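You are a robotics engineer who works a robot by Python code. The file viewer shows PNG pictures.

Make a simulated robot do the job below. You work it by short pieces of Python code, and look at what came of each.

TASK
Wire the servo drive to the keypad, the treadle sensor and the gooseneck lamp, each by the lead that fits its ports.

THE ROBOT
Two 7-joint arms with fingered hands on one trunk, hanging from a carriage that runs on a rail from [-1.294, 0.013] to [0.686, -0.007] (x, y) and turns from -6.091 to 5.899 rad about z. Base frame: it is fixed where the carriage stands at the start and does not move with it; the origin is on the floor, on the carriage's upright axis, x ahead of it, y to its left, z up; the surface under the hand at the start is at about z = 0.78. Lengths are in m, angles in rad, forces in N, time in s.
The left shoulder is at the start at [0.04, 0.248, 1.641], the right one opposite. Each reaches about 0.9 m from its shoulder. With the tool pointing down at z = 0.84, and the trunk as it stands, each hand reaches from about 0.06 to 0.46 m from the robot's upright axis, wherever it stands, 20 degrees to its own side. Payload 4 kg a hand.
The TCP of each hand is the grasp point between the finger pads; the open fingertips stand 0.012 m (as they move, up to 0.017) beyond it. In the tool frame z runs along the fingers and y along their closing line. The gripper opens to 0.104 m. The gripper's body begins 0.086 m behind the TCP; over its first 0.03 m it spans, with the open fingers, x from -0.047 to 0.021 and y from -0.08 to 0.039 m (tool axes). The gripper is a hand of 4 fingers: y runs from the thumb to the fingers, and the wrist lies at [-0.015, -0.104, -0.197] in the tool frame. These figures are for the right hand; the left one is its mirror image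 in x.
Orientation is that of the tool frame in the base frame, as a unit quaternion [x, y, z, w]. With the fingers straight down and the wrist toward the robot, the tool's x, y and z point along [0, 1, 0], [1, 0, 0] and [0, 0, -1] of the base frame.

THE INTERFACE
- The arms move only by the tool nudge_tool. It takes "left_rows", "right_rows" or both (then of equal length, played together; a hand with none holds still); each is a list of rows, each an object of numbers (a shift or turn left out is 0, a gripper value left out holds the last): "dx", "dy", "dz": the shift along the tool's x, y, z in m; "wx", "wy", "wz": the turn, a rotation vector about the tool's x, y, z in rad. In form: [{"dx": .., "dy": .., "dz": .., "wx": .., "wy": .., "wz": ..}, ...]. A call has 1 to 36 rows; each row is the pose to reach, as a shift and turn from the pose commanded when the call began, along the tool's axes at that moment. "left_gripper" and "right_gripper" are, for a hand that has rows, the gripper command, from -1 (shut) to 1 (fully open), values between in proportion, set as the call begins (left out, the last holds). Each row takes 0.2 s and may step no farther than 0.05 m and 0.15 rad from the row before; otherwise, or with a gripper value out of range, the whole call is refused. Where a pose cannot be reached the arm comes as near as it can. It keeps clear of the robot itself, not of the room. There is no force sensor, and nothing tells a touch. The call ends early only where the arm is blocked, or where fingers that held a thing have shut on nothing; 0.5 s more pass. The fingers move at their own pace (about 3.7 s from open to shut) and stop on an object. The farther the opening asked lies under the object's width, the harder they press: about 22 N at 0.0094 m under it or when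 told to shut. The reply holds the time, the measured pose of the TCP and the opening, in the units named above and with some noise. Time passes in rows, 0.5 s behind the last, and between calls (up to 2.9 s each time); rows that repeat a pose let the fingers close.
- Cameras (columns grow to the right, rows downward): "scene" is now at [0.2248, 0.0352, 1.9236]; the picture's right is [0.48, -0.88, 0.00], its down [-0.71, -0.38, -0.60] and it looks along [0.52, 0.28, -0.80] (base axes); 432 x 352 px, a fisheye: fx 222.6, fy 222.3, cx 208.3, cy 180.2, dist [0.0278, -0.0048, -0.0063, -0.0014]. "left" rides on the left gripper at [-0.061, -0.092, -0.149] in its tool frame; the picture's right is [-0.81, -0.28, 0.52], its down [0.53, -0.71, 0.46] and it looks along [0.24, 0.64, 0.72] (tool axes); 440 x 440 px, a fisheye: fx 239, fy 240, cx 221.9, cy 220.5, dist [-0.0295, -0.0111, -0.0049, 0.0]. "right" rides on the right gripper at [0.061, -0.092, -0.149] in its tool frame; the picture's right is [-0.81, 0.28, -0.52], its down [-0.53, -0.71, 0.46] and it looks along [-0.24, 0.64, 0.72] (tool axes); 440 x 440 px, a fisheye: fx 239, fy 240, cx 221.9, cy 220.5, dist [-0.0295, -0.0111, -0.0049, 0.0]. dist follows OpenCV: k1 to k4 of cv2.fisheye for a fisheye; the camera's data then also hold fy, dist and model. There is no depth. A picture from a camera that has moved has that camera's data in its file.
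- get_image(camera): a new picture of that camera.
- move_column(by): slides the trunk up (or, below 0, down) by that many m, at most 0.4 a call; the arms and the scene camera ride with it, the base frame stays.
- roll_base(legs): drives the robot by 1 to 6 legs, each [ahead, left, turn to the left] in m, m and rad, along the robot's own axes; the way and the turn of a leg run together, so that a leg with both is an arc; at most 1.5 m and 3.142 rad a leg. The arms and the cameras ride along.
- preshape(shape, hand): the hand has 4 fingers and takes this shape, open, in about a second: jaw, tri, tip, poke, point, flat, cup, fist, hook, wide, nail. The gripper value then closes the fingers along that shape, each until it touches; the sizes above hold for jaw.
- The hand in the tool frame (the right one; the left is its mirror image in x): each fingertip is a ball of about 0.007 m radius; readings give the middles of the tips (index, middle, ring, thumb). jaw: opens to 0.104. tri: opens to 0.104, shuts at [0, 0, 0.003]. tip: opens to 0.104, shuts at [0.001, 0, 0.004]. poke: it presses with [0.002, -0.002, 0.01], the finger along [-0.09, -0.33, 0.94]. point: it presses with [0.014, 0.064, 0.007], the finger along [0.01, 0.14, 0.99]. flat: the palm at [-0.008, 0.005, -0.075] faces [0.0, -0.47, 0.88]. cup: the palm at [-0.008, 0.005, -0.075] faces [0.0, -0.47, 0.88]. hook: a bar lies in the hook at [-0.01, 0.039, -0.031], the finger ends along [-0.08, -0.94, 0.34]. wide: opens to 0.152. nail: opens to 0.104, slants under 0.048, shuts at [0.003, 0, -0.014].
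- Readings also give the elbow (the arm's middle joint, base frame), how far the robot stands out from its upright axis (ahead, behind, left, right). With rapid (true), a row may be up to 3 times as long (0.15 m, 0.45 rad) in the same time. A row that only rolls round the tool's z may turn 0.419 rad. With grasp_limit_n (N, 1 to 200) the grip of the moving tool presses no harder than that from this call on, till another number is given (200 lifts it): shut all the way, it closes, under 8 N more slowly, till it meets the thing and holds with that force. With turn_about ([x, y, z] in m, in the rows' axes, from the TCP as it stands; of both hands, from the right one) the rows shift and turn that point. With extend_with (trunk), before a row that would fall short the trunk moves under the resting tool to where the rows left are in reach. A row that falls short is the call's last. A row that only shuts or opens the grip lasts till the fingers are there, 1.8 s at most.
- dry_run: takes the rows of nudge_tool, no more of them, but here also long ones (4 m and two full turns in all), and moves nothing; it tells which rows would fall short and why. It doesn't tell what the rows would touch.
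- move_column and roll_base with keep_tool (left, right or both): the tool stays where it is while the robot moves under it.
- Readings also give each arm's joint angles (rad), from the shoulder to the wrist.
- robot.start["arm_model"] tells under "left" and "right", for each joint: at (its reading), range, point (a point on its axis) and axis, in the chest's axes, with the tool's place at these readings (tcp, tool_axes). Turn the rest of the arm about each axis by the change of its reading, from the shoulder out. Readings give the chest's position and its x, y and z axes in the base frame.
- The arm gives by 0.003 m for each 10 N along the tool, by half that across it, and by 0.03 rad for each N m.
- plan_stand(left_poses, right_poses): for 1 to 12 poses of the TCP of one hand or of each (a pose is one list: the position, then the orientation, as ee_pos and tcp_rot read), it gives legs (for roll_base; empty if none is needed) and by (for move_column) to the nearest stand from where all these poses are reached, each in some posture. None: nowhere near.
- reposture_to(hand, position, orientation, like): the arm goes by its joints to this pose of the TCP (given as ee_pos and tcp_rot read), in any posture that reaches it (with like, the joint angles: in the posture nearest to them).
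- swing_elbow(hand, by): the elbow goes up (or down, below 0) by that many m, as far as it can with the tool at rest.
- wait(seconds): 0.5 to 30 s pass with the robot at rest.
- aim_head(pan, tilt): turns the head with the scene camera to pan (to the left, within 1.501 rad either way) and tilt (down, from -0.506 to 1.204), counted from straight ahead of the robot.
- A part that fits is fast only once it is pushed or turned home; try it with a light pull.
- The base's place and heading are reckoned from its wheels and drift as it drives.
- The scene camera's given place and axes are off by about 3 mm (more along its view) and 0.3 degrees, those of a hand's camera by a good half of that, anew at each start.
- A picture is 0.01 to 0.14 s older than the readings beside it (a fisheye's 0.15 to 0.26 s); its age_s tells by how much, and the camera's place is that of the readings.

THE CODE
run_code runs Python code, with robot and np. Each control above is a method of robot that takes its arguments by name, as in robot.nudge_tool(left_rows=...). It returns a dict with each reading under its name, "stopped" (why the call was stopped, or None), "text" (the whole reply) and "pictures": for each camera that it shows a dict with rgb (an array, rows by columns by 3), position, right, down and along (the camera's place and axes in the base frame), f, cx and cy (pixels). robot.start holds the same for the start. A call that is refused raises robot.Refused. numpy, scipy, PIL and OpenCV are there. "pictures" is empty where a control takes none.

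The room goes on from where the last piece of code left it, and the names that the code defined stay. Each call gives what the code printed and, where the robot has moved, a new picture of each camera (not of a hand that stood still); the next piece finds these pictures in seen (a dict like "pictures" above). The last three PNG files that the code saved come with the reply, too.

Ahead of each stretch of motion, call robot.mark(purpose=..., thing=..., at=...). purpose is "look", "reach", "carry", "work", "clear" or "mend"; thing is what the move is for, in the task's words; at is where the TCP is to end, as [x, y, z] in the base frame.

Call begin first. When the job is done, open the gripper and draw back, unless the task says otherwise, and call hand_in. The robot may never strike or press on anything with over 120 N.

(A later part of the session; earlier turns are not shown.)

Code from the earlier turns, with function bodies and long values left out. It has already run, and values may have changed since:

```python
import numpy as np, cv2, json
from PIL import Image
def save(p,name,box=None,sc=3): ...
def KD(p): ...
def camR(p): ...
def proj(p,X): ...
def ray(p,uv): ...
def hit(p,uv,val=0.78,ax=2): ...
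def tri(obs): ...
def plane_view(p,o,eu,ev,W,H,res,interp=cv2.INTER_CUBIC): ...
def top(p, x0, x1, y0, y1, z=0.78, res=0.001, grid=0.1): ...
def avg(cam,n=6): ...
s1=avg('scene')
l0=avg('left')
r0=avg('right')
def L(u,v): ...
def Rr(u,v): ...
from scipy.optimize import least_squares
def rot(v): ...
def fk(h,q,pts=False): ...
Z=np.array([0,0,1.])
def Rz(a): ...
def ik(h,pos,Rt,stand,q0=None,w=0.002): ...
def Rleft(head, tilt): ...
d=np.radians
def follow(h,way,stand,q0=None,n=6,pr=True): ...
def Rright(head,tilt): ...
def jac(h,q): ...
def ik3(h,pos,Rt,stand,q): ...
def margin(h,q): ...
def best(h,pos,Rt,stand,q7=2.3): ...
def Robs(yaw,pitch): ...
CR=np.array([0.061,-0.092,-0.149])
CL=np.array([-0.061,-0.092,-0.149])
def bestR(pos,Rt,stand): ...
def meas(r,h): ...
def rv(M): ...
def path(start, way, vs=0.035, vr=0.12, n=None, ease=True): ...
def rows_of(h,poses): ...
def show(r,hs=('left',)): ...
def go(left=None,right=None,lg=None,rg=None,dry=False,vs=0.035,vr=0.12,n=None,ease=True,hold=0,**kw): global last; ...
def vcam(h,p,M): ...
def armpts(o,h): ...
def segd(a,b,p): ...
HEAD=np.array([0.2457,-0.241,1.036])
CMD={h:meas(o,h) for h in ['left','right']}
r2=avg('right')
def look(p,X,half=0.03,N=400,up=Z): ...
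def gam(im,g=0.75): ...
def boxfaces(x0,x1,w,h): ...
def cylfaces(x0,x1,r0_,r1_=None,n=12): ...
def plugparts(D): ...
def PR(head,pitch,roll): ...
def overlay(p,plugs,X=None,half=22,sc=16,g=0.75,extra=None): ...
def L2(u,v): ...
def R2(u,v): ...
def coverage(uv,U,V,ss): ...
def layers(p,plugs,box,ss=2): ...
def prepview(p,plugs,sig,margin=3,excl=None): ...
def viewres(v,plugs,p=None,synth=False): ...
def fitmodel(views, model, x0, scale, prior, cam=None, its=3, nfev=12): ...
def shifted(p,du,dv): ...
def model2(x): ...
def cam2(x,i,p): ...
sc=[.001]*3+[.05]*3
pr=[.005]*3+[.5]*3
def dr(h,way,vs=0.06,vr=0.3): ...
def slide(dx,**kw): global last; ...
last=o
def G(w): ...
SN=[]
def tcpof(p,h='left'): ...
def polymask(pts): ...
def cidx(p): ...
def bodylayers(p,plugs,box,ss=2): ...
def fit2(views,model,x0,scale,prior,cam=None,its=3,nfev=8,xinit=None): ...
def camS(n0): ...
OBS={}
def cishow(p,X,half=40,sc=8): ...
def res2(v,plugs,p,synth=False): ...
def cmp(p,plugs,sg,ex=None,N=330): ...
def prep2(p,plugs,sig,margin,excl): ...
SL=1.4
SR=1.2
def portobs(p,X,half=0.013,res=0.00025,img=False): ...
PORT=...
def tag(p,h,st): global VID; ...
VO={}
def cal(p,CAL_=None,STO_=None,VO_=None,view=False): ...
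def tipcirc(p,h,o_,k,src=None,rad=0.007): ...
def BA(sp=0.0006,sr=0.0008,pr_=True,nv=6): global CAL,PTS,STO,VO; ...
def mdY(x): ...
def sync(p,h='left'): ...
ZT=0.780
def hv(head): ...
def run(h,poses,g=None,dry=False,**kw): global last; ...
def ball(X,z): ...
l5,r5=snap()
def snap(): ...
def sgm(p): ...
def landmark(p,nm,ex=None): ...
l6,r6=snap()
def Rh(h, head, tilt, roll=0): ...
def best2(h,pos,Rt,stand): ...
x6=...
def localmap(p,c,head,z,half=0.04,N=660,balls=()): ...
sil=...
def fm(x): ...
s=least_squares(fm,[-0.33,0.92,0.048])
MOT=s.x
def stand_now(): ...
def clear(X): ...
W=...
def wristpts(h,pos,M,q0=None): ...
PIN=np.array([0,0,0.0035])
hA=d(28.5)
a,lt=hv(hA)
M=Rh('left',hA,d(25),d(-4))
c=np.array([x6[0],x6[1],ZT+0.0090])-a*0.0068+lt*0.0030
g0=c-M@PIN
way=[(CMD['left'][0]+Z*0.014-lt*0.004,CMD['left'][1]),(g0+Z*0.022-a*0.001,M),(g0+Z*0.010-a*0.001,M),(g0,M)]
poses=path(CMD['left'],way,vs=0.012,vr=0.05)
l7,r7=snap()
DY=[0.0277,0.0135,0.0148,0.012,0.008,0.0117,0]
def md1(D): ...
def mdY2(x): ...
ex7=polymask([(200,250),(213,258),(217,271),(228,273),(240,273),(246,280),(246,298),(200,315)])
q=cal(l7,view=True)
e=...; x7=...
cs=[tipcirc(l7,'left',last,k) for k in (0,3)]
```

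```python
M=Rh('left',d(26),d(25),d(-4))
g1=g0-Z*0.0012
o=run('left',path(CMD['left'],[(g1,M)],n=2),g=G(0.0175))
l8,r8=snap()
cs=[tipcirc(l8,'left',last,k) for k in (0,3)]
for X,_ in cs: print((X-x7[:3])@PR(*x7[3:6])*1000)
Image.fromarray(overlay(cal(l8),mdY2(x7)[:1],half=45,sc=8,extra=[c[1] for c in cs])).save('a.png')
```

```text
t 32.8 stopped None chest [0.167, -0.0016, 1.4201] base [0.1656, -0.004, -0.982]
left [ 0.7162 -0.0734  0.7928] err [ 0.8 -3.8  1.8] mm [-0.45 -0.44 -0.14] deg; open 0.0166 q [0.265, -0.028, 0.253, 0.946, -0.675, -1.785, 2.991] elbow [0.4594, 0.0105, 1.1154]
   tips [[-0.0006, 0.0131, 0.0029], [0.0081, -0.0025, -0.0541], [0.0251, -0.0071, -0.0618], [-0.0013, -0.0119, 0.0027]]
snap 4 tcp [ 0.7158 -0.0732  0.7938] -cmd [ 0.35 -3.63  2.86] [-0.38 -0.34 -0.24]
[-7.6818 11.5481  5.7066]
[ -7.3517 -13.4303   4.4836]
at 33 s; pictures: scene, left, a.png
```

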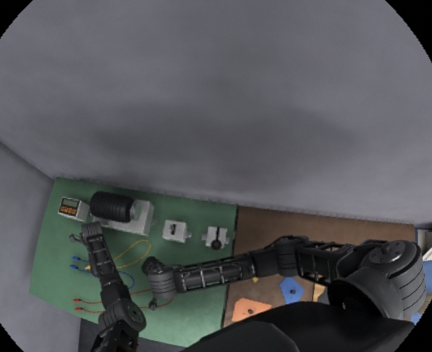

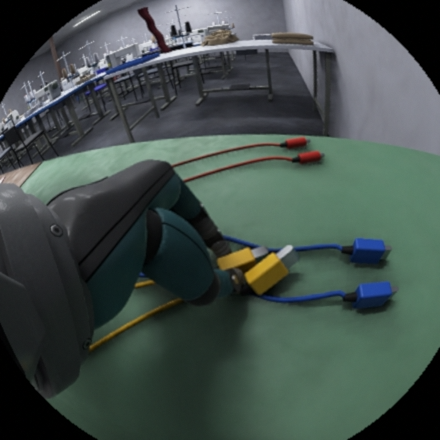

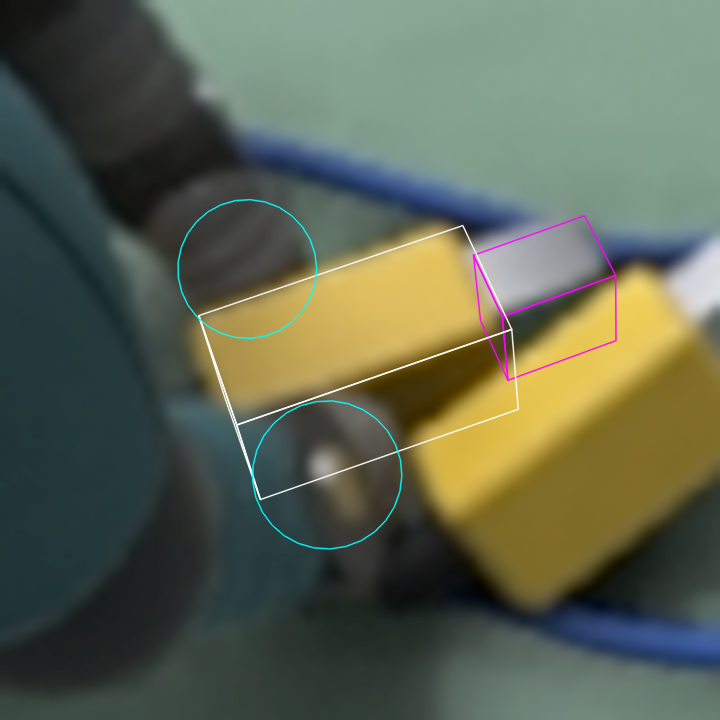

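```python
for nm in ('red1','red2','blue1'): landmark(l8,nm)
BA(nv=1,pr_=False)
def truetcp(p): return tcpof(cal(p,{p['h']:np.zeros(6)},view=True),p['h'])
for p in (l7,l8): print(truetcp(p)[0],np.degrees(rv(truetcp(p)[1]@p['cmd'][1].T)))
for o_ in (l5['o'],l6['o'],l7['o'],l8['o']):
    st=(0.1668,np.arctan2(o_['chest axes'][0][1],o_['chest axes'][0][0]),1.4195);fp,fM=fk('left',o_['left_joint angles']);print('fk',Rz(st[1])@fp+[st[0],-0.0008,st[2]],o_['left_ee_pos'],st[1])
print(l7['o']['text'].split('\n')[-3:],l8['o']['text'].split('\n')[-3:])
Image.fromarray(gam(np.hstack([look(p,[0.70,-0.075,0.795],0.05,700) for p in (r7,r8)]),0.55)).save('a.png')
save(r8,'b.png',box=(130,0,400,140),sc=5)
```

```text
red1 shift [ 0.39 -0.52] [1.6]
red2 shift [ 0.26 -0.37] [1.5]
blue1 shift [-0.72  0.78] [3.8]
rms px 0.09467707328772418 cost 54.521054976180096
[ 0.7175 -0.0731  0.7945] [-0.3921 -0.2013 -0.1867]
[ 0.716  -0.073   0.7936] [-0.4536 -0.3702 -0.1516]
fk [ 0.7075 -0.0677  0.8153] [0.7066, -0.0675, 0.8156] -0.9855671796373295
fk [ 0.7003 -0.0234  0.7976] [0.6993, -0.0243, 0.7977] -0.9855671796373295
fk [ 0.7173 -0.0722  0.7917] [0.7162, -0.0736, 0.7935] -0.9855671796373295
fk [ 0.7171 -0.0726  0.7919] [0.7162, -0.0734, 0.7928] -0.9855671796373295
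['chest position: [0.1655, -0.002, 1.4215]', 'chest axes: [[0.5524, -0.8336, 0.0002], [0.8336, 0.5524, 0.0001], [-0.0001, 0.0001, 1.0]]', 'head pan, tilt: [-0.45, 1.197]'] ['chest position: [0.167, -0.0016, 1.4201]', 'chest axes: [[0.5524, -0.8336, 0.0006], [0.8336, 0.5524, 0.0002], [-0.0005, 0.0003, 1.0]]', 'head pan, tilt: [-0.45, 1.197]']
at 33 s; pictures: a.png, b.png
```

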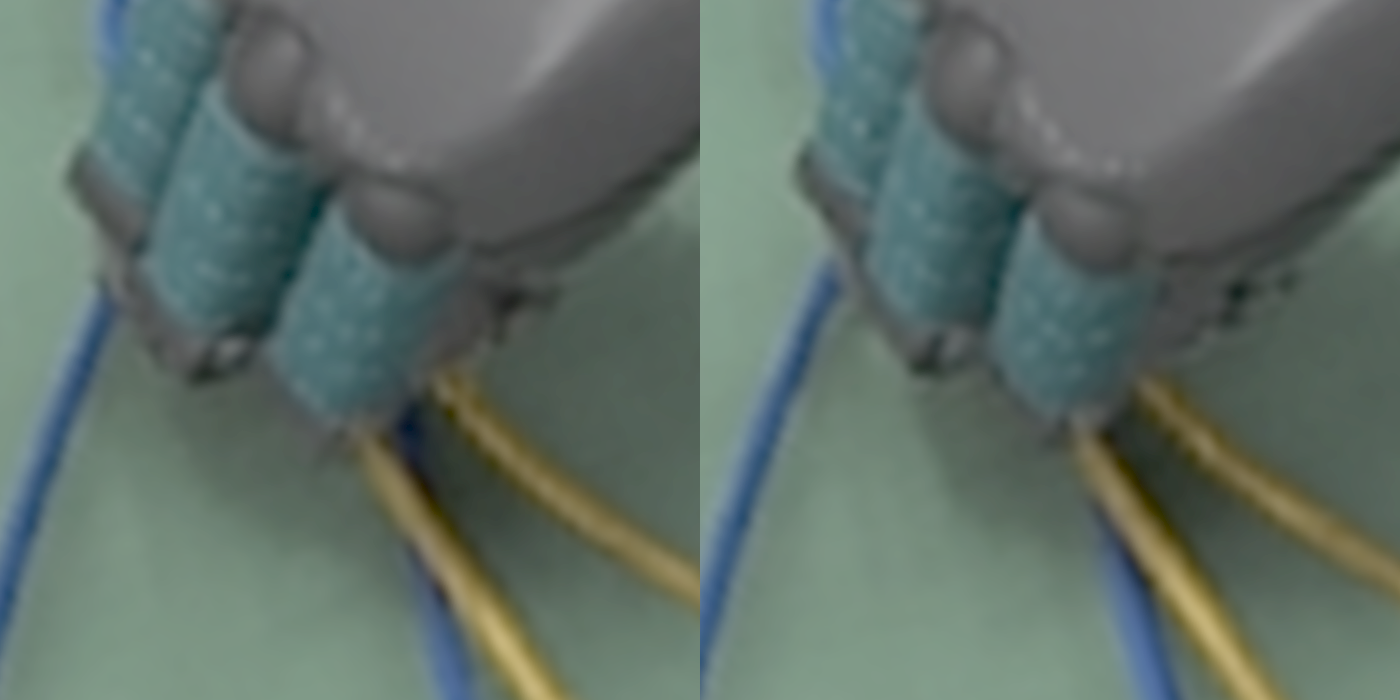

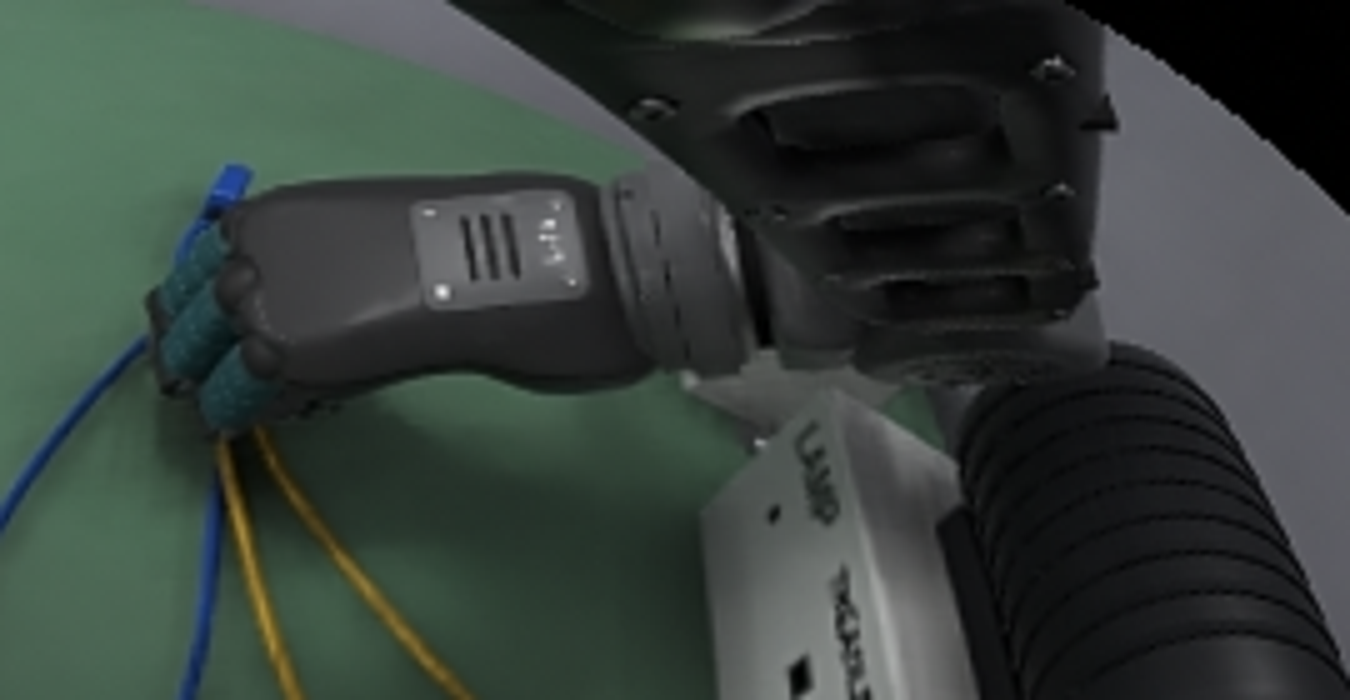

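```python
OBS['blue1']=OBS['blue1'][:-2]
a,lt=hv(d(26))
g2=g1+lt*0.004
o=run('left',[(g1+lt*0.002+Z*0.002,M),(g2+Z*0.001,M),(g2,M)])
l9,r9=snap()
for nm in ('red1','red2'): landmark(l9,nm)
BA(pr_=False);print(truetcp(l9)[0],o['chest axes'])
cs=[tipcirc(l9,'left',last,k) for k in (0,3)]
ex7=polymask([(200,250),(213,258),(217,268),(228,268),(240,268),(246,275),(246,298),(200,315)])
q=cal(l9)
x9,sd,e=fit2([(q,SL,ex7)],mdY2,list(x7[:6])+list(x6[6:12]),sc*2,[.005,.005,.0003,.3,.03,.05]+[.005,.005,.003,.3,.3,.3])
print(e,x9[0:3],np.degrees(x9[3:6]),x9[6:9],np.degrees(x9[9:12]))
for X,_ in cs: print((X-x9[:3])@PR(*x9[3:6])*1000)
Image.fromarray(overlay(q,mdY2(x9),half=45,sc=9,extra=[c[1] for c in cs])).save('a.png')
```

```text
t 33.9 stopped None chest [0.1669, -0.0018, 1.4201] base [0.1656, -0.004, -0.982]
left [ 0.7151 -0.0698  0.7942] err [ 1.4 -3.8  3.2] mm [-0.57 -0.33 -0.29] deg; open 0.0149 q [0.248, -0.028, 0.253, 0.974, -0.674, -1.789, 2.981] elbow [0.4537, 0.0098, 1.1103]
   tips [[-0.0005, 0.0138, 0.0041], [0.0078, -0.0038, -0.0491], [0.0256, -0.007, -0.0577], [-0.0013, -0.0137, 0.0026]]
snap 5 tcp [ 0.7169 -0.0703  0.7926] -cmd [ 3.23 -4.27  1.59] [-0.57 -0.44 -0.33]
red1 shift [0.46 1.88] [1.3]
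red2 shift [0.46 1.99] [1.5]
rms px 0.06365662157043199 cost 43.534621101617745
[ 0.7165 -0.069   0.7942] [[0.5524, -0.8336, 0.0007], [0.8336, 0.5524, -0.0001], [-0.0003, 0.0006, 1.0]]
[5.7] [ 0.7236 -0.0663  0.7865] [29.806  -0.8981  0.0272] [ 0.7484 -0.0766  0.7898] [ 37.5364  18.6748 -30.9938]
[-4.6488 13.6645  3.2901]
[ -6.5475 -13.8223   3.3866]
at 34 s; pictures: scene, left, a.png
```

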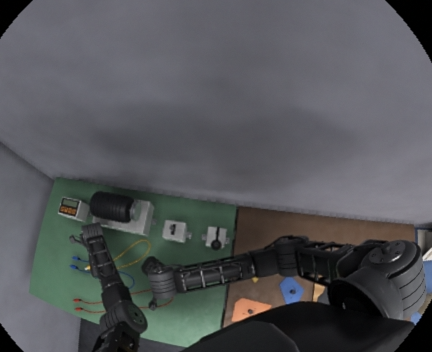

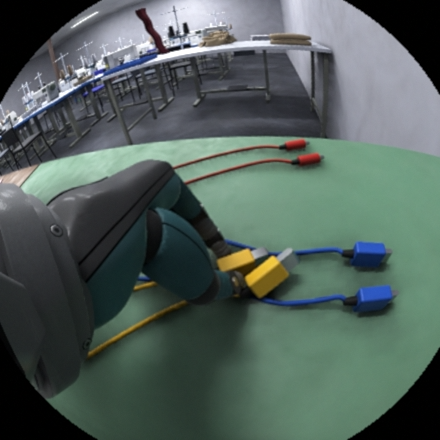

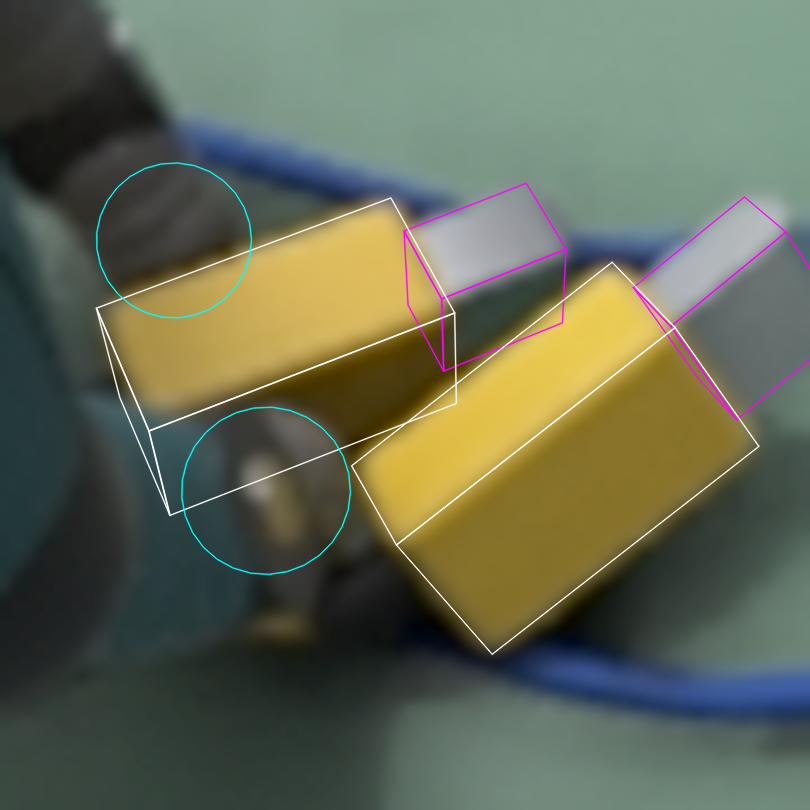

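```python
o=run('left',[(g2+Z*0.0005,M)],g=-1)
robot.mark(purpose="carry",thing="yellow lead's first plug to the treadle sensor",at=[0.403,-0.235,0.827])
o=run('left',path(CMD['left'],[(g2+Z*0.012+lt*0.003,M),(g2+Z*0.045+lt*0.006-a*0.012,Rh('left',d(15),d(25),d(2)))],n=5))
l10,r10=snap();print(o['chest axes'])
tp,Mt=tcpof(l10)
Image.fromarray(gam(np.hstack([look(p,tp,0.045,700) for p in (l10,r10)]),0.6)).save('a.png')
```

```text
t 34.9 stopped None chest [0.1671, -0.0017, 1.4201] base [0.1656, -0.004, -0.982]
left [ 0.7167 -0.0685  0.793 ] err [ 3.  -2.5  1.5] mm [-0.43 -0.43 -0.25] deg; open 0.0127 q [0.246, -0.028, 0.253, 0.972, -0.675, -1.787, 2.985] elbow [0.4516, 0.0129, 1.1121]
   tips [[-0.0006, 0.0108, 0.003], [0.0081, -0.0038, -0.0543], [0.0251, -0.0075, -0.061], [-0.0029, -0.0123, 0.0018]]
t 36.4 stopped None chest [0.1666, -0.0014, 1.4205] base [0.1656, -0.004, -0.982]
left [ 0.6994 -0.0651  0.8364] err [-0.9  0.8  0.4] mm [-0.42  0.16  0.  ] deg; open 0.0128 q [-0.003, -0.012, 0.117, 1.426, -0.614, -1.833, 2.82] elbow [0.4116, 0.076, 1.0961]
   tips [[-0.0013, 0.0118, 0.0026], [0.0083, -0.0026, -0.0587], [0.0252, -0.0042, -0.0658], [-0.0001, -0.0125, 0.0023]]
snap 6 tcp [ 0.6997 -0.0658  0.8369] -cmd [-0.51  0.09  0.98] [-0.38  0.16 -0.09]
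[[0.5524, -0.8336, 0.0001], [0.8336, 0.5524, 0.0], [0.0, 0.0001, 1.0]]
at 36 s; pictures: scene, left, a.png
```

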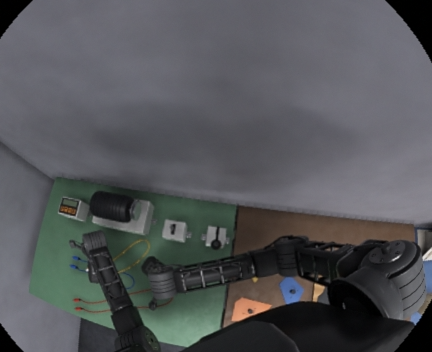

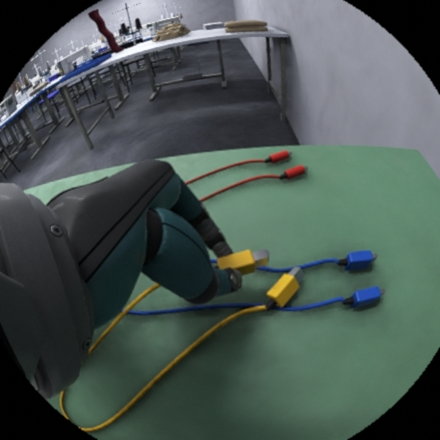

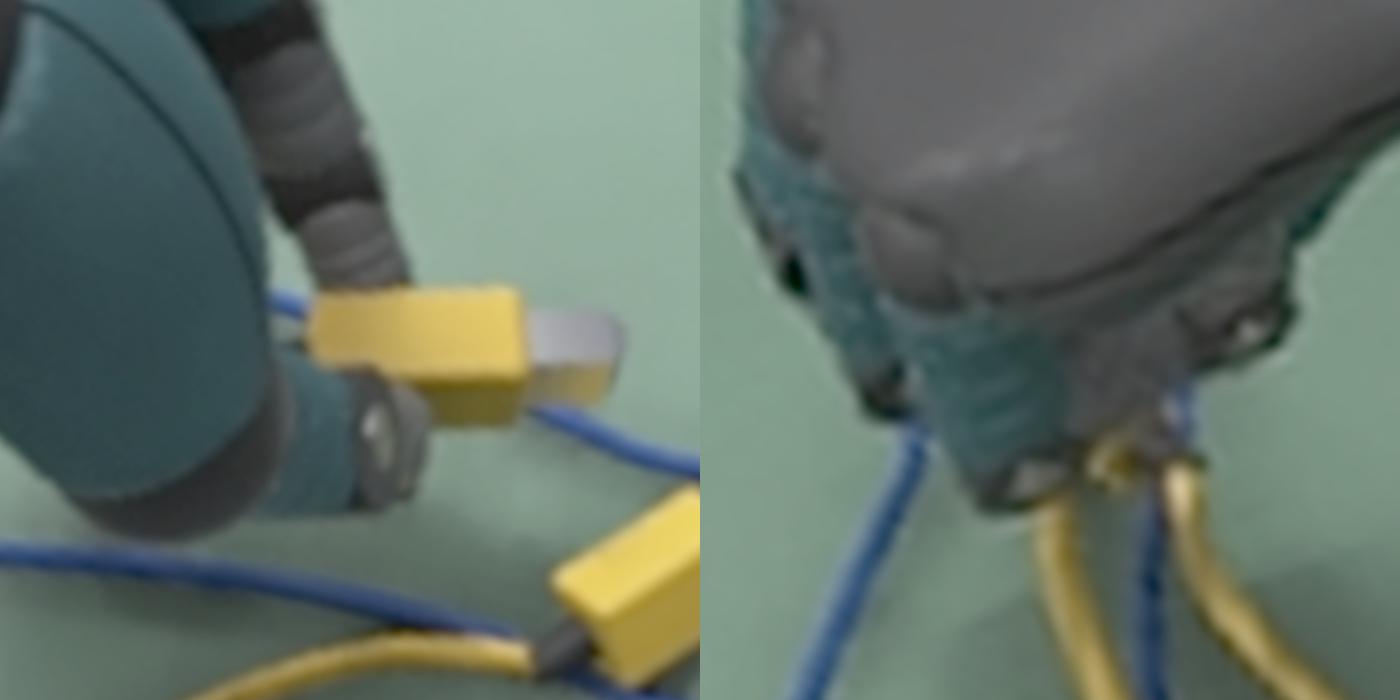

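```python
Ro=Robs(d(-38),d(15));pR=np.array([0.24,-0.06,1.005])-Ro@CR
print(pR,proj(vcam('right',pR,Ro),[[0.403,-0.257,0.827],[0.403,-0.2,0.84],[0.245,-0.255,0.827],[0.557,-0.26,0.826]]))
print(ik('right',pR,Ro,stand_now(),last['right_joint angles'])[2][[3,5]])
LW=[([0.63,-0.08,0.87],Rh('left',d(-25),d(25),d(28))),([0.50,-0.12,0.87],Rh('left',d(-72),d(25),d(65))),([0.408,-0.175,0.848],Rh('left',d(-90),d(25),d(83)))]
RW=[(pR,Ro)]
o_=go(left=LW,right=RW,dry=True,vs=0.03,vr=0.11)
q=last['left_joint angles']
for p,M_ in path(CMD['left'],LW,n=8):
    q,W=wristpts('left',p,M_,q);print(np.round(q,2),clear(W),'| cam',clear([p+M_@CL]))
```

```text
[ 0.2421 -0.139   0.8373] [[275.7116 119.5719]
 [242.988  105.2574]
 [309.8959 244.1185]
 [247.7705  49.5669]]
[[-0.1317 -0.239   1.1228]
 [ 0.1936 -0.1202  1.0549]]
25 rows: every row is in reach
left fingertips at the last pose, as now bent (base frame): [[0.407, -0.178, 0.836], [0.457, -0.144, 0.857], [0.456, -0.125, 0.858], [0.404, -0.177, 0.86]]
right fingertips at the last pose, as now bent (base frame): [[0.256, -0.145, 0.828], [0.246, -0.159, 0.828], [0.237, -0.172, 0.832], [0.226, -0.129, 0.838]]
[-0.14  0.    0.08  1.63 -0.56 -1.75  2.71] motor 0.106 boxes 0.144 lamp 0.296 | cam motor 0.166 boxes 0.194 lamp 0.437
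[-0.32  0.04  0.04  1.85 -0.45 -1.62  2.6 ] motor 0.154 boxes 0.187 lamp 0.282 | cam motor 0.195 boxes 0.223 lamp 0.413
[-0.52  0.11  0.03  2.02 -0.27 -1.37  2.48] motor 0.208 boxes 0.233 lamp 0.286 | cam motor 0.226 boxes 0.253 lamp 0.391
[-0.64  0.25  0.06  2.08  0.12 -1.18  2.24] motor 0.252 boxes 0.272 lamp 0.323 | cam motor 0.244 boxes 0.266 lamp 0.391
[-0.68  0.38  0.06  2.04  0.56 -1.04  1.93] motor 0.270 boxes 0.286 lamp 0.344 | cam motor 0.240 boxes 0.259 lamp 0.387
[-0.62  0.44  0.    1.94  0.9  -1.03  1.59] motor 0.260 boxes 0.272 lamp 0.345 | cam motor 0.219 boxes 0.235 lamp 0.369
[-0.47  0.42 -0.1   1.79  1.06 -1.15  1.44] motor 0.214 boxes 0.226 lamp 0.323 | cam motor 0.169 boxes 0.183 lamp 0.340
[-0.32  0.35 -0.21  1.61  1.14 -1.25  1.32] motor 0.160 boxes 0.170 lamp 0.295 | cam motor 0.117 boxes 0.128 lamp 0.308
at 36 s; pictures: scene
```

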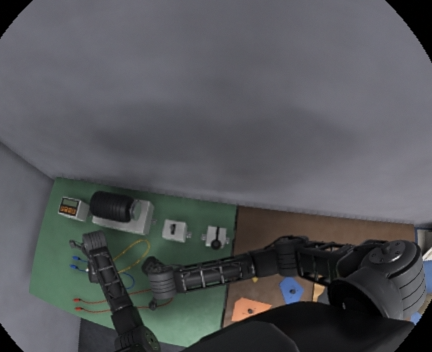

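```python
o=go(left=LW,right=RW,vs=0.03,vr=0.11)
l11,r11=snap()
tp,Mt=tcpof(l11)
Image.fromarray(gam(np.hstack([look(p,tp+[0,-0.035,-0.01],0.07,700) for p in (l11,r11)]),0.6)).save('a.png')
```

```text
t 42.0 stopped None chest [0.1667, -0.0013, 1.4197] base [0.1656, -0.004, -0.982]
left [ 0.4064 -0.1769  0.8508] err [-1.6 -1.9  2.8] mm [-0.2  -0.09  0.11] deg; open 0.0113 q [-0.288, 0.482, -0.34, 1.627, 1.246, -1.133, 1.374] elbow [0.4824, 0.2252, 1.1309]
   tips [[-0.001, 0.012, 0.0035], [0.0083, -0.0026, -0.0587], [0.0252, -0.0042, -0.0658], [-0.0003, -0.0111, 0.0028]]
right [ 0.24   -0.1411  0.8357] err [-2.1 -2.1 -1.6] mm [0.08 0.01 0.04] deg; open 0.0207 q [-0.049, 0.513, -1.314, 1.97, -0.26, -1.269, 1.084] elbow [-0.1336, -0.239, 1.1236]
   tips [[0.0056, 0.0174, 0.0046], [-0.01, 0.017, 0.0036], [-0.0269, 0.0181, 0.0], [-0.0002, -0.018, 0.0034]]
["left joints allow a turn about the tool's z of: [2.269, -1.745]", "right joints allow a turn about the tool's z of: [1.571, -4.538]"]
snap 7 tcp [ 0.4072 -0.1768  0.8496] -cmd [-0.83 -1.82  1.6 ] [-0.35 -0.24  0.06]
at 42 s; pictures: scene, right, left, a.png
```

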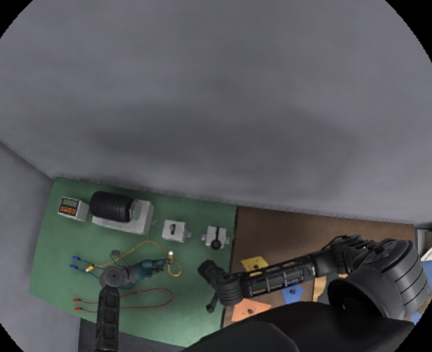

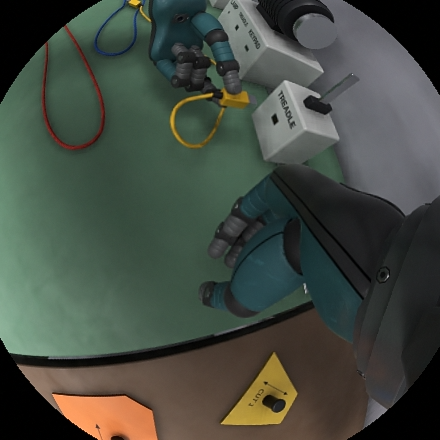

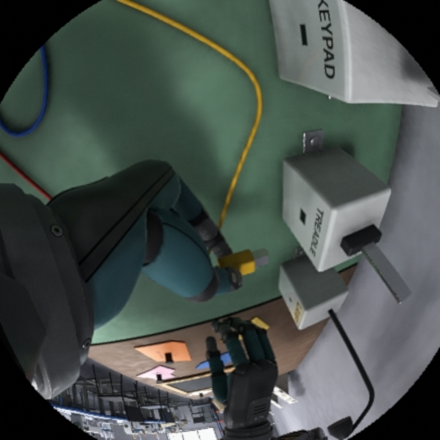

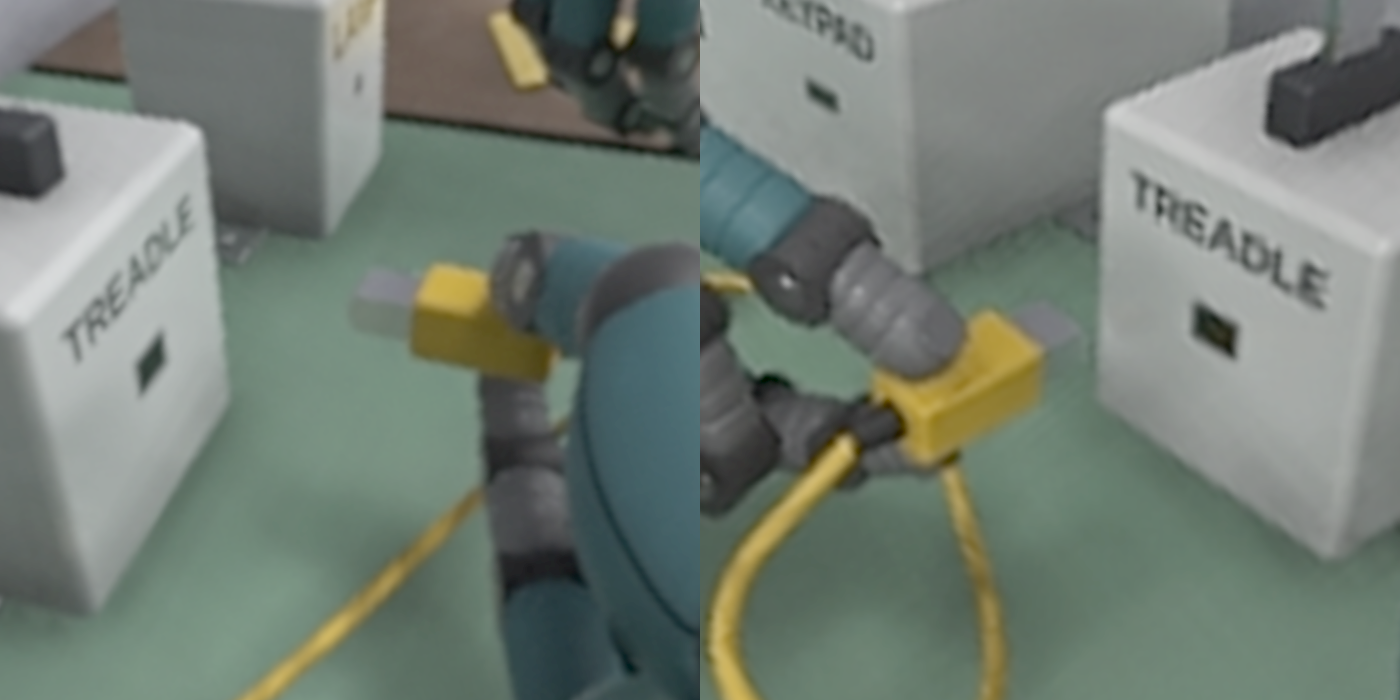

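```python
for n in PORT:
    if n in PTS: PORT[n]=PTS[n].copy()
PORT['drK']=np.array([0.557,-0.259,0.826]);PORT['lamp']=np.array([0.243,-0.2555,0.827]);OBS['drK']=[]
def addport(p,nm,add=True,half=0.013):
    uv,X,sz=portobs(cal(p),PORT[nm],half=half)
    print(nm,p['h'],np.round((X-PORT[nm])*1000,1),np.round(sz,1))
    if add: OBS[nm].append((p,uv))
    return cv2.resize(portobs(cal(p),X,img=True,half=half),(150,150))
ims=[addport(p,n) for p,n in [(l11,'trd'),(l11,'drK'),(l11,'lamp'),(r11,'trd'),(r11,'drK'),(r11,'drT')]]
Image.fromarray(np.hstack(ims)).save('b.png')
BA(nv=2)
for n in PORT: PORT[n]=PTS[n].copy()
save(l11,'a.png',box=(205,235,280,295),sc=12);save(r11,'c.png',box=(205,75,265,120),sc=15)
```

```text
trd left [ 2.6  0.  -1.8] [13.1  9.2]
drK left [ 1.6  0.  -1.5] [15.3  5.9]
lamp left [ 4.   0.  -2.3] [11.1  7.6]
trd right [-0.3  0.  -0.9] [13.1  9.6]
drK right [ 0.3  0.  -0.9] [15.4  6.2]
drT right [-0.5  0.  -1.1] [12.5  9.6]
rms px 0.07146109626649523 cost 50.78326717130651
left [-0.95  1.08  1.57 -0.02  0.19 -0.04] sd [0.48 0.6  0.79 0.09 0.08 0.09]
right [ 1.12 -0.31  3.35 -0.02 -0.04 -0.03] sd [0.53 0.66 0.69 0.1  0.07 0.07]
view 22 [ 0.26  0.37 -0.24 -0.02  0.02 -0.01]
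view 23 [ 0.14 -0.   -0.1   0.    0.    0.  ]
kp [ 0.8847 -0.2632  0.8234] [1.8 1.  1.3]
drL [ 0.7093 -0.2618  0.8232] [1.3 1.  1.2]
drT [ 0.6342 -0.2612  0.8234] [1.1 0.9 1.1]
trd [ 0.403  -0.2583  0.824 ] [0.5 0.7 0.8]
lamp [ 0.2427 -0.257   0.8239] [1.  0.8 0.9]
drK [ 0.5578 -0.2596  0.824 ] [0.9 0.9 1. ]
at 42 s; pictures: b.png, a.png, c.png
```

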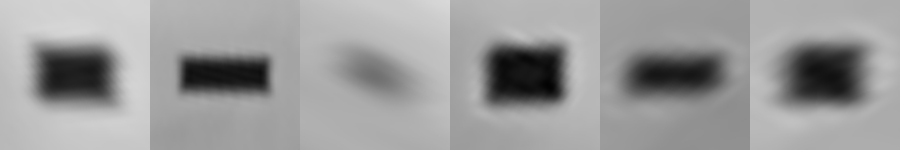

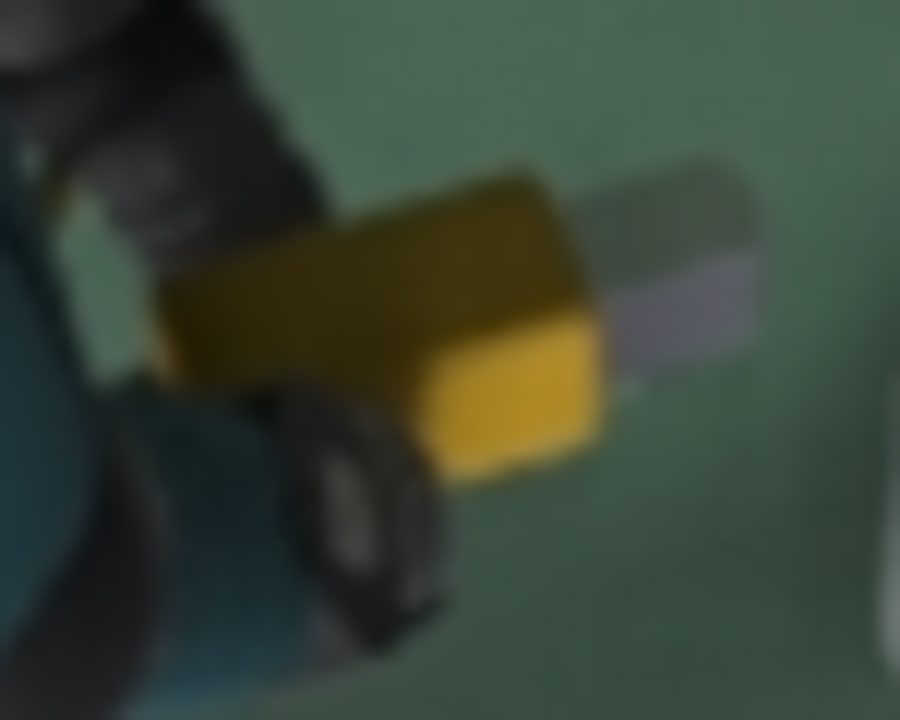

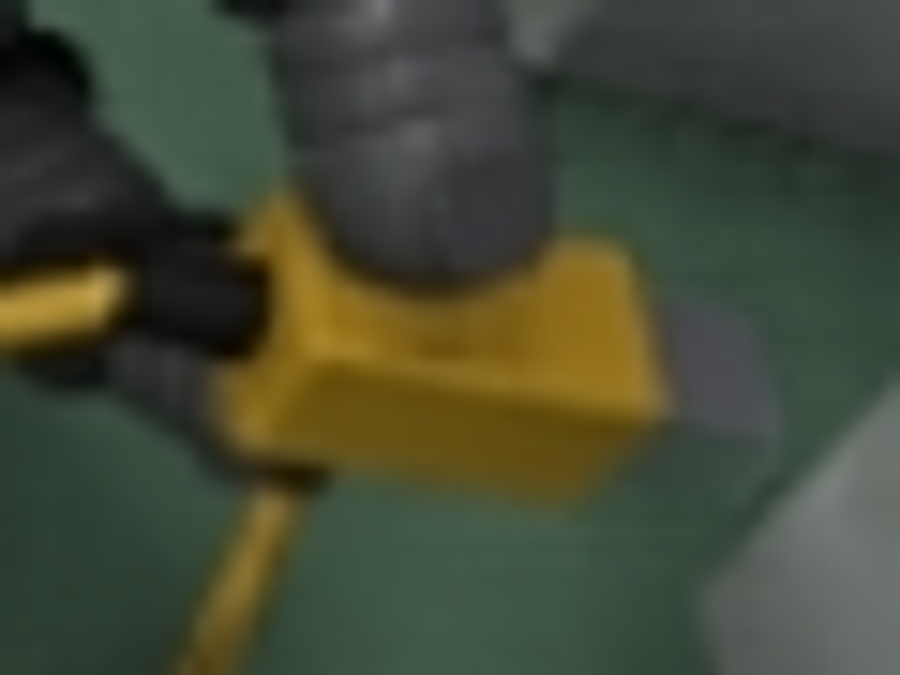

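```python
PH=d(-90.58)
def thumbmask(q,lp,w):
    tp,M=tcpof(lp,lp['h']);m=np.zeros((440,440),np.uint8);sx=1 if lp['h']=='left' else -1
    for s,rad in [(0,0.0075),(0.005,0.0075),(0.01,0.0078),(0.015,0.008),(0.022,0.0085),(0.03,0.009)]:
        X=tp+M@(np.array([0,-w/2-0.0055,0.003])+s*np.array([-0.34*sx,-0.38,-0.86]));c=proj(q,X)[0]
        cv2.circle(m,(int(c[0]*16),int(c[1]*16)),int(16*(rad*245/np.linalg.norm(X-q['position'])+1.5)),1,-1,8,4)
    return m>0
exL=polymask([(200,262),(216,265),(224,265),(229,264),(236,266),(242,272),(244,280),(244,298),(200,315)])
def euler(M):
    a=M[:,0];hd=np.arctan2(a[1],a[0]);pt=np.arcsin(a[2]);M2=PR(hd,pt,0).T@M;return np.array([hd,pt,np.arctan2(M2[2,1],M2[1,1])])
ql,qr=cal(l11,view=True),cal(r11,view=True);exR=thumbmask(qr,l11,0.0135)
tp,Mt=truetcp(l11)
x0=list(tp+[-0.006,-0.007,0])+[d(-90),0,0,0.0277,0.0148,0.0135]
mdD=lambda x:[(x[:3],PR(*x[3:6]),list(x[6:9])+[0.012,0.0117,0.008,0])]
xa,sd,e=fit2([(ql,SL,exL),(qr,SR,exR)],mdD,x0,sc+[.001]*3,pr+[.001]*3);print(e,xa[:3],np.degrees(xa[3:6]),xa[6:]*1000,sd[:3]*1000,np.degrees(sd[3:6]))
mdE=lambda x:[(x[:3],PR(*x[3:6]),list(x[6:12])+[0])]
xc,sd,e=fitmodel([(ql,(0.9,1.4),exL),(qr,(0.6,1.2),exR)],mdE,list(xa)+[0.012,0.0117,0.008],sc+[.001]*6,pr+[.001]*6);print(e,xc[:3],np.degrees(xc[3:6]),xc[6:]*1000,sd[:3]*1000,np.degrees(sd[3:6]))
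Image.fromarray(np.vstack([np.hstack([overlay(q,m,half=32,sc=9,g=0.6) for q in (ql,qr)]) for m in (mdD(xa),mdE(xc))])).save('a.png')
```

```text
[5.0, 6.0] [ 0.3995 -0.1849  0.8482] [-89.7467   1.2061   3.904 ] [27.2714 14.6252 12.401 ] [0.0842 0.0828 0.0741] [0.4661 0.479  0.8081]
[3.6, 4.0] [ 0.3996 -0.1848  0.8481] [-91.2637   1.3063   4.6331] [27.5932 16.0044 12.2081 12.9117 12.7703  7.7729] [0.0881 0.0639 0.0782] [0.2982 0.3492 0.4734]
at 42 s; pictures: a.png
```

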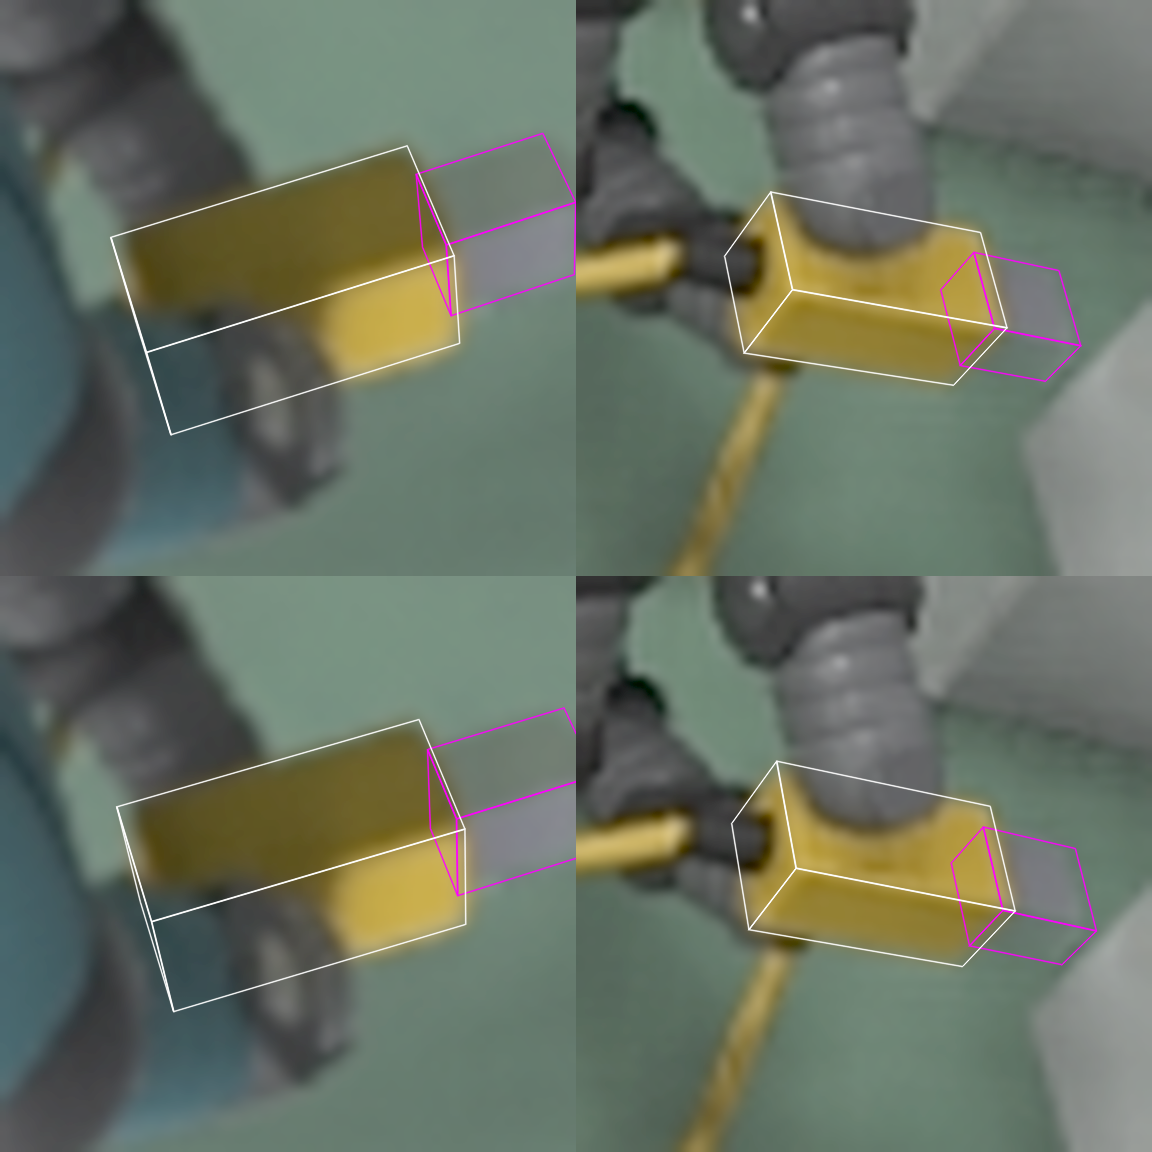

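```python
def refit_cmd(h,snaps):
    w=np.mean([0.5*(rv(tcpof(p,h)[1]@p['cmd'][1].T)+rv(meas(p['o'],h)[1]@p['cmd'][1].T)) for p in snaps],0);Rw=rot(w)
    E=np.array([(truetcp(p)[0]*2+meas(p['o'],h)[0])/3-Rw@p['cmd'][0] for p in snaps]);t_=E.mean(0)
    print('cmd frame',np.degrees(w),'resid',np.round((E-t_)*1000,1).tolist())
    CMD[h]=(Rw@CMD[h][0]+t_,Rw@CMD[h][1])
    for pr_ in SN:
        p=pr_[0 if h=='left' else 1];p['cmd']=(Rw@p['cmd'][0]+t_,Rw@p['cmd'][1])
refit_cmd('left',[l6,l10,l11])
DYf=[0.0275,0.0153,0.0124,0.0125,0.0117,0.008,0]
def target(h,plug,port,gap,D,roll=0,pitch=0,off=(0,0)):
    # command pose that puts the body's front face 'gap' before the port face; plug = (pos,M) measured at the present command
    Mp=PR(PH,pitch,roll);pp=port-Mp[:,0]*(D[0]/2+gap)+np.array([off[0],0,off[1]])
    Rw=Mp@plug[1].T;return pp+Rw@(CMD[h][0]-plug[0]),Rw@CMD[h][1]
xm=(xa[:6]+xc[:6])/2;plug=(xm[:3],PR(*xm[3:6]))
T=target('left',plug,PORT['trd'],0.0125+0.005,DYf,roll=d(1.0))
print(T[0],T[1].T)
o=go(left=[(T[0]+[0,0.015,0.002],T[1]),T],vs=0.012)
l12,r12=snap();print(o['chest axes'])
tp,Mt=tcpof(l12)
Image.fromarray(gam(np.hstack([look(p,tp+[0,-0.01,-0.01],0.05,700) for p in (l12,r12)]),0.6)).save('a.png')
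```

```text
cmd frame [-0.3227 -0.0808  0.0237] resid [[0.5, 0.7, -0.6], [0.1, 0.8, -0.4], [-0.5, -1.4, 1.0]]
[ 0.4112 -0.2178  0.825 ] [[-0.42    0.9074 -0.013 ]
 [ 0.0667  0.0166 -0.9976]
 [-0.9051 -0.4199 -0.0675]]
t 43.4 stopped None chest [0.1666, -0.0014, 1.4197] base [0.1656, -0.004, -0.982]
left [ 0.413  -0.218   0.8243] err [ 1.8 -0.2 -0.7] mm [-0.12  0.02  0.09] deg; open 0.0112 q [-0.122, 0.384, -0.384, 1.389, 1.278, -1.173, 1.318] elbow [0.4796, 0.1724, 1.1118]
   tips [[-0.001, 0.012, 0.0035], [0.0083, -0.0026, -0.0587], [0.0252, -0.0042, -0.0658], [-0.0003, -0.0111, 0.0028]]
["left joints allow a turn about the tool's z of: [1.92, -1.222]"]
snap 8 tcp [ 0.4125 -0.217   0.8238] -cmd [ 1.37  0.78 -1.19] [-0.16 -0.04  0.15]
[[0.5524, -0.8336, 0.0001], [0.8336, 0.5524, -0.0001], [0.0, 0.0002, 1.0]]
at 43 s; pictures: scene, left, a.png
```

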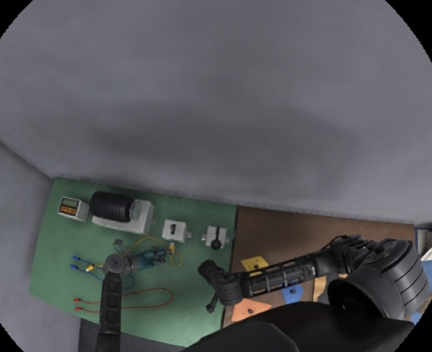

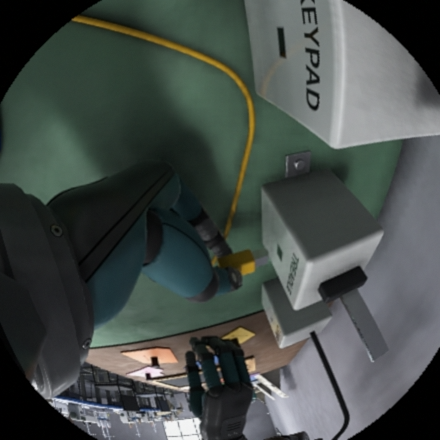

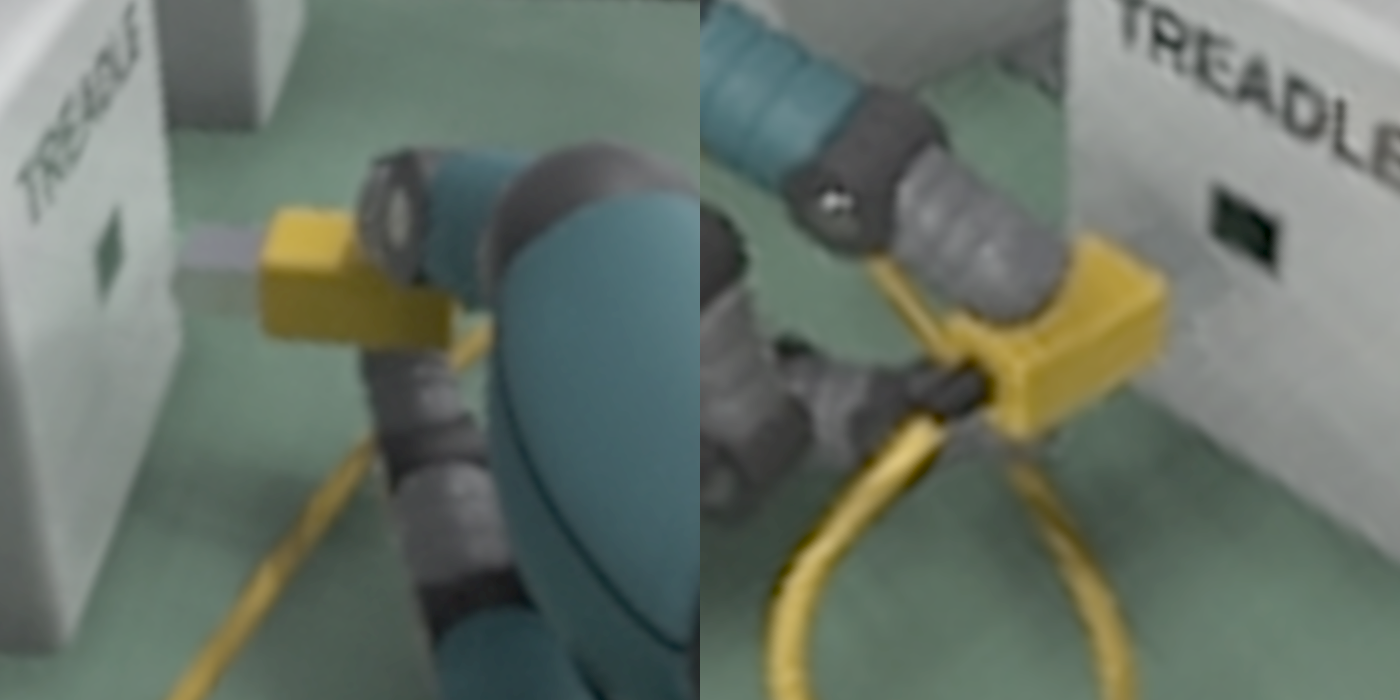

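```python
def same(p,ref):
    for k in ('position','right','down','along','id'): p[k]=ref[k]
def inhand(lp,op,D,guess,port,w,exo=None,exl=None,show_=True,both=True):
    ql,qo=cal(lp,view=True),cal(op,view=True);exR=thumbmask(qo,lp,w)
    if exo is not None: exR=exR|exo
    el=exL if exl is None else exl
    x0=np.r_[guess[0],euler(guess[1])];prr=[.005]*3+[.2,.2,.001 if D[6] else .2]
    xa,sd,e=fit2([(ql,sgm(lp),el),(qo,sgm(op),exR)],md1(D),x0,sc,prr)
    out=[xa]
    if both:
        s2={'left':(0.9,1.4),'right':(0.6,1.2)}
        xc,sd,e2=fitmodel([(ql,s2[lp['h']],el),(qo,s2[op['h']],exR)],md1(D),xa,sc,prr,its=2);out.append(xc);e=e+e2
    Mp=PR(PH,0,0)
    for x in out:
        M=PR(*x[3:6]);fr=(x[:3]+M[:,0]*D[0]/2-port)@Mp*1000;tip=(x[:3]+M[:,0]*(D[0]/2+D[3])-port)@Mp*1000
        print('front(in,+x,up)',np.round(fr,2),'tip',np.round(tip,2),'yaw,pitch,roll',np.round(np.degrees(x[3:6]-[PH,0,0]),1))
    x=np.mean(out,0);plug=(x[:3],PR(*x[3:6]));tp,Mt=truetcp(lp)
    print(e,'in tool',np.round(Mt.T@(plug[0]-tp)*1000,1),np.round(Mt.T@plug[1][:,0],3),np.round(Mt.T@plug[1][:,2],3))
    if show_:
        hw,hh=D[4]/2+0.0008,D[5]/2+0.0008
        rect=[port+Mp@[0,a*hw,b*hh] for a,b in (((1,1),(1,-1),(-1,-1),(-1,1)) if not D[6] else [(np.cos(t),np.sin(t)) for t in np.linspace(0,6.28,16)])]
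        Xc=plug[0]+plug[1][:,0]*0.010
        Image.fromarray(np.hstack([overlay(q,[plug+(D,)],Xc,half=hf,sc=720//(2*hf),g=0.6,extra=[rect]) for q,hf in ((ql,40),(qo,30))])).save('a.png')
    return plug
addport(l12,'trd');addport(l12,'drK');same(r12,r11)
print(portobs(cal(r12),PORT['trd'],half=0.009)[0],OBS['trd'][-2][1])
BA(nv=2)
for n in PORT: PORT[n]=PTS[n].copy()
plug=inhand(l12,r12,DYf,(PORT['trd']+[0,0.0313,0],PR(PH,0,0)),PORT['trd'],0.0124)
print(truetcp(l12)[0]-CMD['left'][0])
```

```text
trd left [ 19.5   0.  -16.5] [20.5 21.9]
drK left [0.7 0.  6.3] [14.4  5.7]
[273.7885 118.5309] [274.3401 118.7098]
rms px 2.444263611735164 cost 1306.726532831303
left [-0.18  0.07  0.17 -0.01 -0.01 -0.  ] sd [0.54 0.7  0.99 0.1  0.09 0.1 ]
right [ 0.18 -0.01  0.47 -0.01  0.02  0.01] sd [0.58 0.82 0.95 0.11 0.09 0.08]
view 23 [ 0.01  0.01  0.   -0.    0.    0.  ]
view 24 [-0.01  0.01  0.   -0.    0.   -0.  ]
kp [ 0.8852 -0.2633  0.8246] [2.  1.2 1.6]
drL [ 0.7096 -0.2622  0.8238] [1.5 1.2 1.5]
drT [ 0.6344 -0.2608  0.8249] [1.3 1.1 1.4]
trd [ 0.4022 -0.2597  0.8213] [0.8 1.  1. ]
lamp [ 0.2395 -0.2573  0.8235] [1.8 1.5 1.9]
drK [ 0.5597 -0.262   0.8255] [1.  1.2 1.1]
front(in,+x,up) [-21.62   3.69   0.88] tip [-9.13  3.21  1.13] yaw,pitch,roll [-2.2  1.1  2.1]
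front(in,+x,up) [-21.71   3.68   0.69] tip [-9.22  3.16  0.96] yaw,pitch,roll [-2.4  1.3  2.7]
[7.2, 7.6, 4.2, 4.2] in tool [-4.2  1.5  8.4] [-0.884 -0.038  0.466] [ 0.023 -0.999 -0.039]
[ 0.0014  0.0008 -0.0012]
at 43 s; pictures: a.png
```

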